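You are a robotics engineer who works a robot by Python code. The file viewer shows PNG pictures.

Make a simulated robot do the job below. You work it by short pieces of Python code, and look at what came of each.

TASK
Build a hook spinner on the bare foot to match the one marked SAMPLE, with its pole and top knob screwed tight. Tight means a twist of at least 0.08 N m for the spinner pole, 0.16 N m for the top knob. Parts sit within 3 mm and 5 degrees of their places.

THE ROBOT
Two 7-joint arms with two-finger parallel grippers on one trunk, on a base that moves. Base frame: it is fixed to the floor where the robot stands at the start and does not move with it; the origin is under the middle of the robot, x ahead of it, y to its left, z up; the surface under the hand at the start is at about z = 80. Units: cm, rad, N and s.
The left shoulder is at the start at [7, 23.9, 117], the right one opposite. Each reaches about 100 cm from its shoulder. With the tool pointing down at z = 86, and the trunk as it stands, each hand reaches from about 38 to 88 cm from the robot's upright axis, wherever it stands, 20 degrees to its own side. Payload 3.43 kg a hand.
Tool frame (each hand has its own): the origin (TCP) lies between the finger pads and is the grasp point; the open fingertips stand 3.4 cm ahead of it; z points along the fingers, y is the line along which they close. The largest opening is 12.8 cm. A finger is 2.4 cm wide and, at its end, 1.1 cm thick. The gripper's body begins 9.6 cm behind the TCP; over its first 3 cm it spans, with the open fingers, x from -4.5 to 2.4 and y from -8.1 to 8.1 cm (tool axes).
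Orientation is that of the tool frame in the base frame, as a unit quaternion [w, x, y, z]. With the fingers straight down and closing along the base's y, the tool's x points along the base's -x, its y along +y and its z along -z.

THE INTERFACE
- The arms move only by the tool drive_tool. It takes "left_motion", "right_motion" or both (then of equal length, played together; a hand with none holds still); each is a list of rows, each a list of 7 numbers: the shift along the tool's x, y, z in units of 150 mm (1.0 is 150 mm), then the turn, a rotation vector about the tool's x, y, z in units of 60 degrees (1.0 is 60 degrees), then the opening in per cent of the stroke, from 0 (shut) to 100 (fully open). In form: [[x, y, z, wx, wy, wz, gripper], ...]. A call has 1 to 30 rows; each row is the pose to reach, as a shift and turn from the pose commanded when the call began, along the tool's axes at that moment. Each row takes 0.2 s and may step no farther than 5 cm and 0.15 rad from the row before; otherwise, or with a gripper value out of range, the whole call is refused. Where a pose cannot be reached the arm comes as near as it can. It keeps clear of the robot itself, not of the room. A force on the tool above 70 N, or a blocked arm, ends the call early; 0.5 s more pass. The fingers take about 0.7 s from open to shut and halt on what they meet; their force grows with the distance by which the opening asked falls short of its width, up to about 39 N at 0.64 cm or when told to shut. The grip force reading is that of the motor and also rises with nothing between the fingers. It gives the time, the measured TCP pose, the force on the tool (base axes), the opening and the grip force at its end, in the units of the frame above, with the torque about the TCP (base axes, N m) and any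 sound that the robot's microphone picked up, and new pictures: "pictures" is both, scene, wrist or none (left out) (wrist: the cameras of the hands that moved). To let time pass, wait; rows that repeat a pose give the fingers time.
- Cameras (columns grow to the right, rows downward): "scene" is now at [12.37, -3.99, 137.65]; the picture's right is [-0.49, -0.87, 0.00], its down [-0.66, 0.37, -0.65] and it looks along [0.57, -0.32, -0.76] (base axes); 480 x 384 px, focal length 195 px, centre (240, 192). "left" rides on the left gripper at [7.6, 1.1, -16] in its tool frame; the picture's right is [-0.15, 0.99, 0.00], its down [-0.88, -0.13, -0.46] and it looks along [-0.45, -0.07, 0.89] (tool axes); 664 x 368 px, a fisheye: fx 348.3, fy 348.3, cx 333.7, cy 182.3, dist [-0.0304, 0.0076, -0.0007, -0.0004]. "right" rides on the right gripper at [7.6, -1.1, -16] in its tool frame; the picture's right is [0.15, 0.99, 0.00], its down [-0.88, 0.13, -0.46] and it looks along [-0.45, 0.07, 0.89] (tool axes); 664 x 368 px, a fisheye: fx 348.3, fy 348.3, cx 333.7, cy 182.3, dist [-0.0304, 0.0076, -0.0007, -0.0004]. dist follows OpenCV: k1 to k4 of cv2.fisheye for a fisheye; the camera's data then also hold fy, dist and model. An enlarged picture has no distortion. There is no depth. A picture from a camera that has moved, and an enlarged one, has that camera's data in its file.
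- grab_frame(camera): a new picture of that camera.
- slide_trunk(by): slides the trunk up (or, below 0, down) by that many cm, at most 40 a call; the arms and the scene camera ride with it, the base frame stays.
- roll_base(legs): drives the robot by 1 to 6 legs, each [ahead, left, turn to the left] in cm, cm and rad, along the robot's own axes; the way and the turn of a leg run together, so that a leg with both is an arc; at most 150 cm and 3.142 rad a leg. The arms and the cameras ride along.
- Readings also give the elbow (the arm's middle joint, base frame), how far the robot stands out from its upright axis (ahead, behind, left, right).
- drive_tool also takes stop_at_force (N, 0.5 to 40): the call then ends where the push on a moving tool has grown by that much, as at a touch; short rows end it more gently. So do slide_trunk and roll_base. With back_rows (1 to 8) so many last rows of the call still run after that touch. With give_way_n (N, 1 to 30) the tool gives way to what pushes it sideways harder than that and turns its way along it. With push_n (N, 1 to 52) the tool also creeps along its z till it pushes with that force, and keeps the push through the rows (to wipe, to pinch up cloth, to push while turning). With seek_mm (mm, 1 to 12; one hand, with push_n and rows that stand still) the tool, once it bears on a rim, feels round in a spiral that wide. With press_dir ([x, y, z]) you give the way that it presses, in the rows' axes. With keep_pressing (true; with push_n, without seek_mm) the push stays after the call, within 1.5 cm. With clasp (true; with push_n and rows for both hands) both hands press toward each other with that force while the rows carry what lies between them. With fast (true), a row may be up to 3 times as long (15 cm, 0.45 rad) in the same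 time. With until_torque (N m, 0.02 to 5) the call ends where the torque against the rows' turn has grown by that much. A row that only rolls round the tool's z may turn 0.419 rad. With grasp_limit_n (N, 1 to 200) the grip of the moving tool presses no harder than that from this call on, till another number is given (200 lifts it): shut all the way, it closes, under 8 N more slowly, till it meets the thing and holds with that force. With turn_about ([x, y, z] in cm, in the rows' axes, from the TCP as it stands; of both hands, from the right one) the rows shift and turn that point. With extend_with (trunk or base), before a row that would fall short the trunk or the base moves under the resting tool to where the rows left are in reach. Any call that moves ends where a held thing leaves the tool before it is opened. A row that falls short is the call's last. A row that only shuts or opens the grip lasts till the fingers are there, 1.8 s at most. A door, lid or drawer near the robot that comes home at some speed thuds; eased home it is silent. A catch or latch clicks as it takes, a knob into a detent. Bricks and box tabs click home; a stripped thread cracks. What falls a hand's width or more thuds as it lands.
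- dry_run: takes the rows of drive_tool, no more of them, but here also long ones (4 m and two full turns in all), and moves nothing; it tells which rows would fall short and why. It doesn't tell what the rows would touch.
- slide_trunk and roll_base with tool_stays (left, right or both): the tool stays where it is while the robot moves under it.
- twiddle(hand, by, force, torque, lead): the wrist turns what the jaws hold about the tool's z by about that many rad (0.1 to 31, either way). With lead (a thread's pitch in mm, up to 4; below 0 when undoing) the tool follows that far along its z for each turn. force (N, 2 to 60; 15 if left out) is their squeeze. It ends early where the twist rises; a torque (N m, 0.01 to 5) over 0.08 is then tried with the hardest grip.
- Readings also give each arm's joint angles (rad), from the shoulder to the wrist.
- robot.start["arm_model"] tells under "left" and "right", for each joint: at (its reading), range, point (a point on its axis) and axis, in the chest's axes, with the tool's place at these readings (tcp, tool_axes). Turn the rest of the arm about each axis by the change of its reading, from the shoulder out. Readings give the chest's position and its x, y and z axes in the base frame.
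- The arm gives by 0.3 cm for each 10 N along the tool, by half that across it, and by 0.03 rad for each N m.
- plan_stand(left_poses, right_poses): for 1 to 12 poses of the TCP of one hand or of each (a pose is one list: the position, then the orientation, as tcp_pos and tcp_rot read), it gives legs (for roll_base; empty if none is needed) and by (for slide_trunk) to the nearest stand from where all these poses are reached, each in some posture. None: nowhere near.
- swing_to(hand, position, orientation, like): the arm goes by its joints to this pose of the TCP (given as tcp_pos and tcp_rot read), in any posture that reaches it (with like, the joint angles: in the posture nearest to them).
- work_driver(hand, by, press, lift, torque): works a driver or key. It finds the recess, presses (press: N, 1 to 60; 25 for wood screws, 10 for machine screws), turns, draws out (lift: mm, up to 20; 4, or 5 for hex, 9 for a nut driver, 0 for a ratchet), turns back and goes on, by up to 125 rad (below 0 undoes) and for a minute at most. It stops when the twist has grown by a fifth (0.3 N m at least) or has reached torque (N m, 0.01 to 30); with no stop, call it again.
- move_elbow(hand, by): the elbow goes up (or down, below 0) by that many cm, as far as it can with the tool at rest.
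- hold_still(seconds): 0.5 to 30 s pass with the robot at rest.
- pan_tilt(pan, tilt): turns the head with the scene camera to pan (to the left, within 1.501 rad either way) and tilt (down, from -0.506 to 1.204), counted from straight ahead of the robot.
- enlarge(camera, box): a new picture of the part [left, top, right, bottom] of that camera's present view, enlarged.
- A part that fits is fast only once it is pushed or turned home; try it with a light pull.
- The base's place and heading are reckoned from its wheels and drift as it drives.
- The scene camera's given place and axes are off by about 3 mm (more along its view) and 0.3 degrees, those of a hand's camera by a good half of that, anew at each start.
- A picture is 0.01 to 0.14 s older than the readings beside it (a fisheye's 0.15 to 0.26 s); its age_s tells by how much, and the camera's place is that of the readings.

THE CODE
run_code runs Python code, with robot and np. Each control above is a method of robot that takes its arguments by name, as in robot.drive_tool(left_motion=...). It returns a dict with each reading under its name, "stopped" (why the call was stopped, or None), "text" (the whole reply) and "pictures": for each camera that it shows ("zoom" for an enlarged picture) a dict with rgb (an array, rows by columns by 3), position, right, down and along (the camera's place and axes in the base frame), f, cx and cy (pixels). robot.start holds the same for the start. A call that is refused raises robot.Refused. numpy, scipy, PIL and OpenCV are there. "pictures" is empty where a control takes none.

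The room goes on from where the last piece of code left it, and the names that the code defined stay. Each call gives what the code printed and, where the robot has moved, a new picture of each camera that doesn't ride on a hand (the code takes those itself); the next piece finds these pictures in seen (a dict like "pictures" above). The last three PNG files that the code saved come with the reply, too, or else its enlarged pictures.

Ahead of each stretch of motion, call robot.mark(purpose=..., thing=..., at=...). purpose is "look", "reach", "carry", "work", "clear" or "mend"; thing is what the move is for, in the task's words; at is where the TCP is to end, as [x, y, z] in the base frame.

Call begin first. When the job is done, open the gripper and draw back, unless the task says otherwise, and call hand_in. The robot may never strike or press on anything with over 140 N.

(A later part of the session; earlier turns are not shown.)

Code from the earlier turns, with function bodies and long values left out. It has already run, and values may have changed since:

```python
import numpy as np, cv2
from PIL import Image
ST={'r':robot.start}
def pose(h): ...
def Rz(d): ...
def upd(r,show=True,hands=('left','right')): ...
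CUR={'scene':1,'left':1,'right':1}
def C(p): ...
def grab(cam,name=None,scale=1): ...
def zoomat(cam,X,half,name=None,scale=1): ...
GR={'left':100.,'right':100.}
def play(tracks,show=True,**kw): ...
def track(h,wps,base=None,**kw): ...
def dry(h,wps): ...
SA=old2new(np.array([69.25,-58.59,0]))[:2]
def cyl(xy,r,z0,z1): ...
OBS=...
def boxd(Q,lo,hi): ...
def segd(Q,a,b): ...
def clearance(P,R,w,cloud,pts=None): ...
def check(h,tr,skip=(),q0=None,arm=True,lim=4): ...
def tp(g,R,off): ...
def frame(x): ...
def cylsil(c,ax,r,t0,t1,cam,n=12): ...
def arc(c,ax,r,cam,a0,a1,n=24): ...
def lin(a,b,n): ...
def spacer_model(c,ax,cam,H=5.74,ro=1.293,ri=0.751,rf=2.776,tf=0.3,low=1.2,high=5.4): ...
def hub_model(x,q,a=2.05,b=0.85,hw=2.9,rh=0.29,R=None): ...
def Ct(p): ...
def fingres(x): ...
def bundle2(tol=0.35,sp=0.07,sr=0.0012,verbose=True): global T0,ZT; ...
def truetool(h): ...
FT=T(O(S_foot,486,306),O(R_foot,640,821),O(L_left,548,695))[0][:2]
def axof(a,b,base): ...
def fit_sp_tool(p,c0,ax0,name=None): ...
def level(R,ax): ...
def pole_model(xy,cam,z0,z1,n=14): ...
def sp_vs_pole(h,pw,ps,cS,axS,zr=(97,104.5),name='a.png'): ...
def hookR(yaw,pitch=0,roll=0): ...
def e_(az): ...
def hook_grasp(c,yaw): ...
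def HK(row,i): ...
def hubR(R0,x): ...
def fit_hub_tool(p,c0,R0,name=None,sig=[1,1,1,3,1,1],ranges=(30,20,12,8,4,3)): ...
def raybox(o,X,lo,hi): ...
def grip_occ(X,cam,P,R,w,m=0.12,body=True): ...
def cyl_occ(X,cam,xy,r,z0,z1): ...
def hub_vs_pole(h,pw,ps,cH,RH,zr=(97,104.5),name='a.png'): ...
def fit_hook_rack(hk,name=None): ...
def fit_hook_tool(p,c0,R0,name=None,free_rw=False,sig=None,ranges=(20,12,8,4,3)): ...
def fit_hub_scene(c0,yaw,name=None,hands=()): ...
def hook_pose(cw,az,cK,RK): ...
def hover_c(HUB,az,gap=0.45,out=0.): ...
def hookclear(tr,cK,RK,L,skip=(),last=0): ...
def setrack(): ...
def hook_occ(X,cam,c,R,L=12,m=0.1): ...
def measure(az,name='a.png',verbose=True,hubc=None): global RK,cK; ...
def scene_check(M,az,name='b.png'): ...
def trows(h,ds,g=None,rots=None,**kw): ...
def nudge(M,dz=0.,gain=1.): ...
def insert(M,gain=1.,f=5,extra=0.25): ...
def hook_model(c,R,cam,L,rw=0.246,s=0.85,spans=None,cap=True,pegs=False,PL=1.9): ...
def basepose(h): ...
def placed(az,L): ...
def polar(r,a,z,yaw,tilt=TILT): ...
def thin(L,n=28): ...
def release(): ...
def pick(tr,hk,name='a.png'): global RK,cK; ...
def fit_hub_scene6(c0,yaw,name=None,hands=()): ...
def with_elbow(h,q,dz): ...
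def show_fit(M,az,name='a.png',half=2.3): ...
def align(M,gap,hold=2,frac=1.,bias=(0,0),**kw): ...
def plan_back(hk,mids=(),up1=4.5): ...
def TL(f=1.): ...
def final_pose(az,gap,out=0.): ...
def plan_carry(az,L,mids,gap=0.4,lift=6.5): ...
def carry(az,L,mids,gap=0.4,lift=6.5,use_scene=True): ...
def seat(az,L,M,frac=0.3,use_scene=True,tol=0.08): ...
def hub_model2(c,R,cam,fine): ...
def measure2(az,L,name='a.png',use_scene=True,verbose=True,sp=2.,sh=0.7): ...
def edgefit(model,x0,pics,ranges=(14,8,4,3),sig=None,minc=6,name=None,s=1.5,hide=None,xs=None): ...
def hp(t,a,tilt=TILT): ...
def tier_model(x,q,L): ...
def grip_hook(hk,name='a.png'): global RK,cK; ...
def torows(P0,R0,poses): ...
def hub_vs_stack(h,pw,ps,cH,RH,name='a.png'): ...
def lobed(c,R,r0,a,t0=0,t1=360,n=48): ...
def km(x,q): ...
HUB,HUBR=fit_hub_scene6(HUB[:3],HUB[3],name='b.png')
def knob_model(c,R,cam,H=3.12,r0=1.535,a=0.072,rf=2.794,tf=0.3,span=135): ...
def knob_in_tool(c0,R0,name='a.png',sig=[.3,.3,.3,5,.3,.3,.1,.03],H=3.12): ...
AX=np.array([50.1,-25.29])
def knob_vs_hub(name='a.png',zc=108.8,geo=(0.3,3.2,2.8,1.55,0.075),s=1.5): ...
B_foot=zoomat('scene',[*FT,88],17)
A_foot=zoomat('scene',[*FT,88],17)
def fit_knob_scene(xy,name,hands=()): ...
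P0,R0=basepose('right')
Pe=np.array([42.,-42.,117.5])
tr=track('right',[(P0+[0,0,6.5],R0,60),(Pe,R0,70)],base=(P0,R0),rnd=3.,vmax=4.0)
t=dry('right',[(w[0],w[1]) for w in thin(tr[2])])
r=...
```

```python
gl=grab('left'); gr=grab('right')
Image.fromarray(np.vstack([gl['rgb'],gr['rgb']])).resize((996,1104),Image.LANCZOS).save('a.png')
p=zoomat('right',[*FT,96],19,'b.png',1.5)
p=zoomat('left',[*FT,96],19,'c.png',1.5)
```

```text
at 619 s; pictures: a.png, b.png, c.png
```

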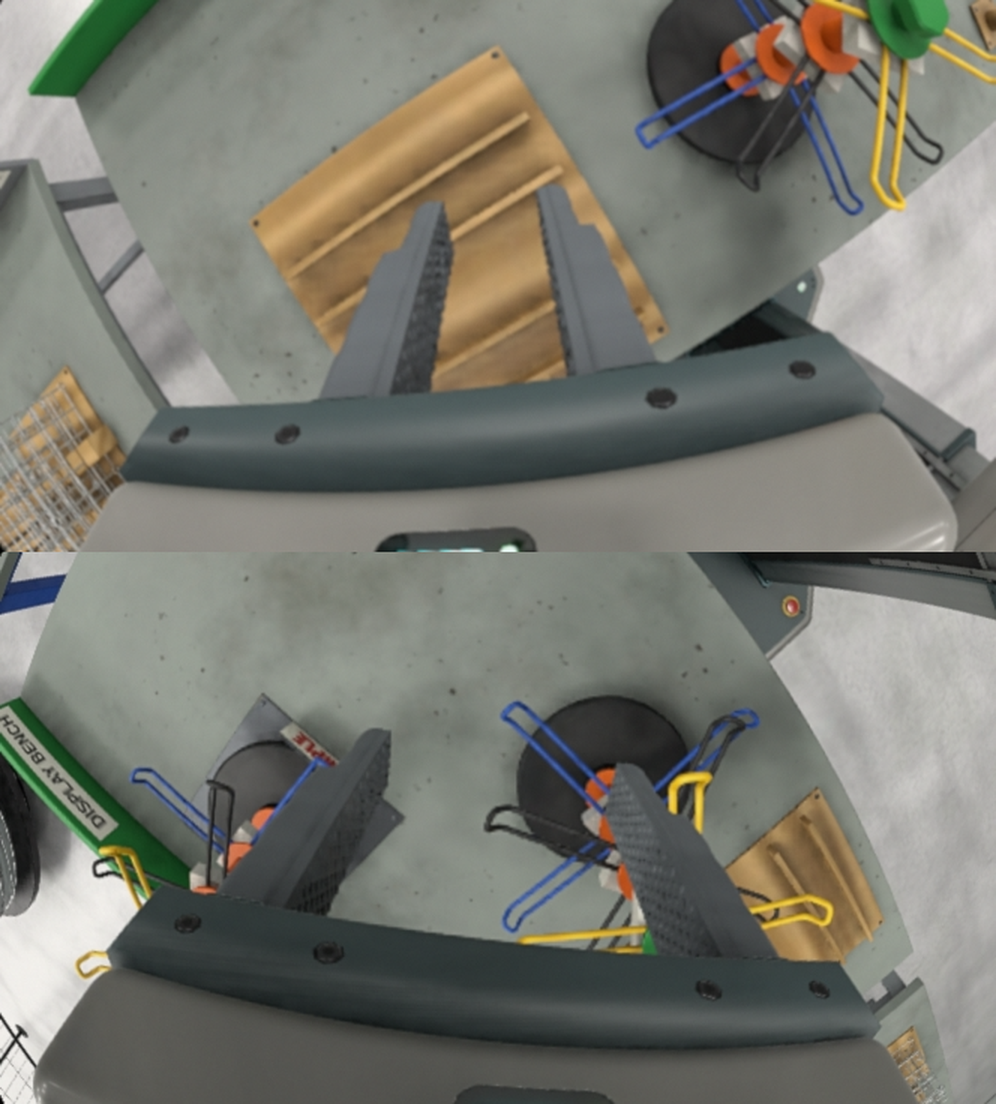

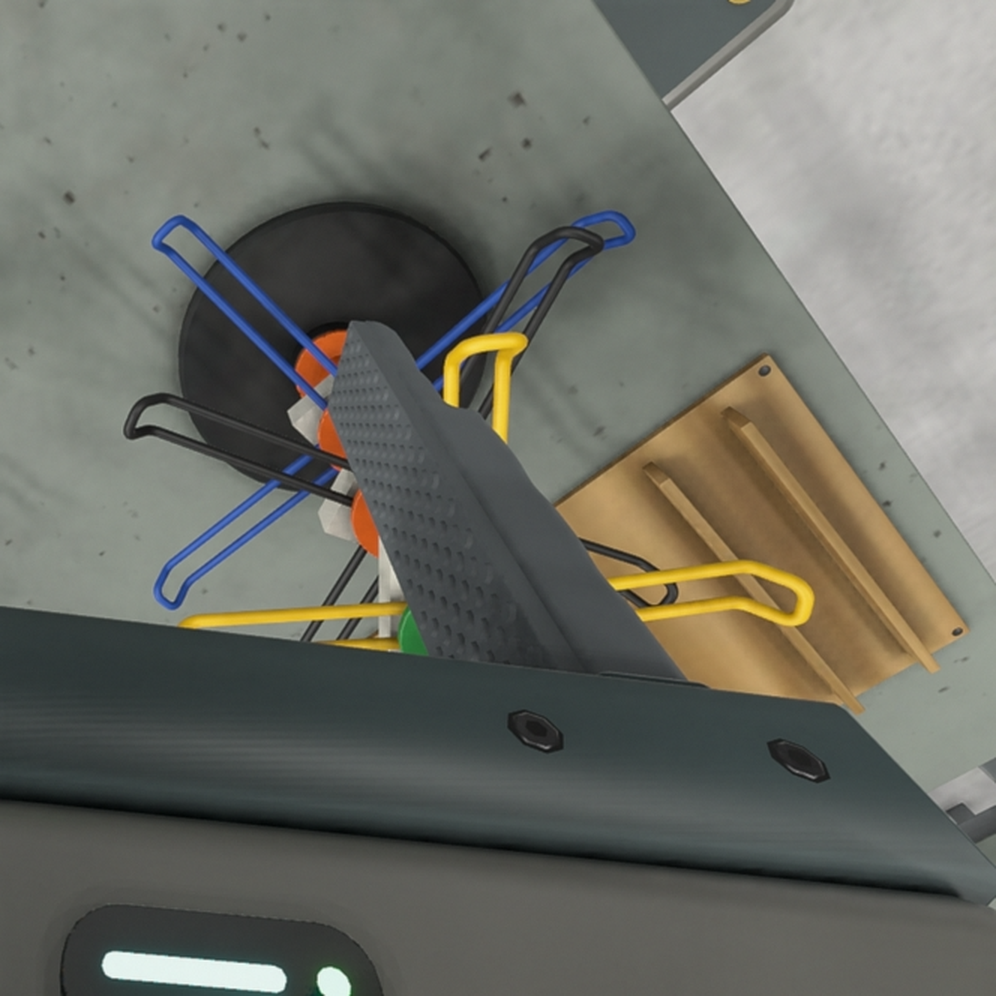

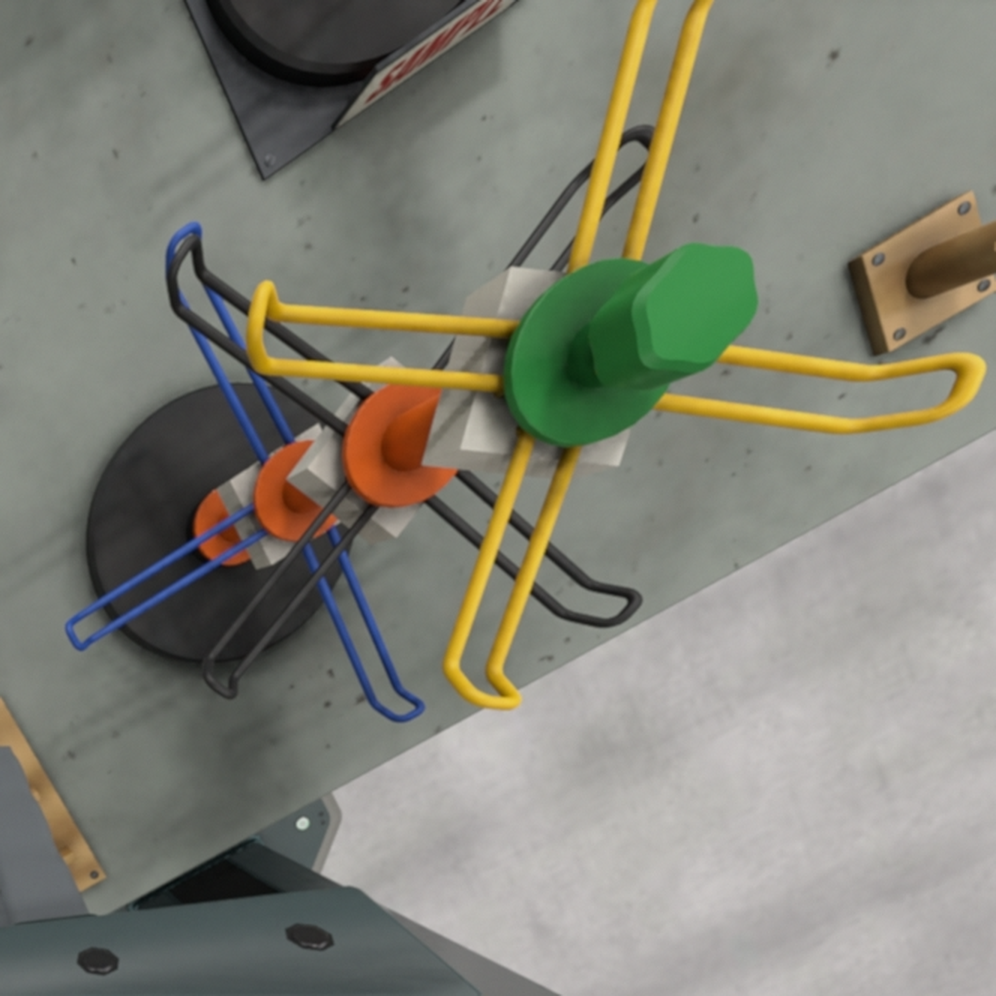

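Request:
hand_in()

```text
Handed in.
```

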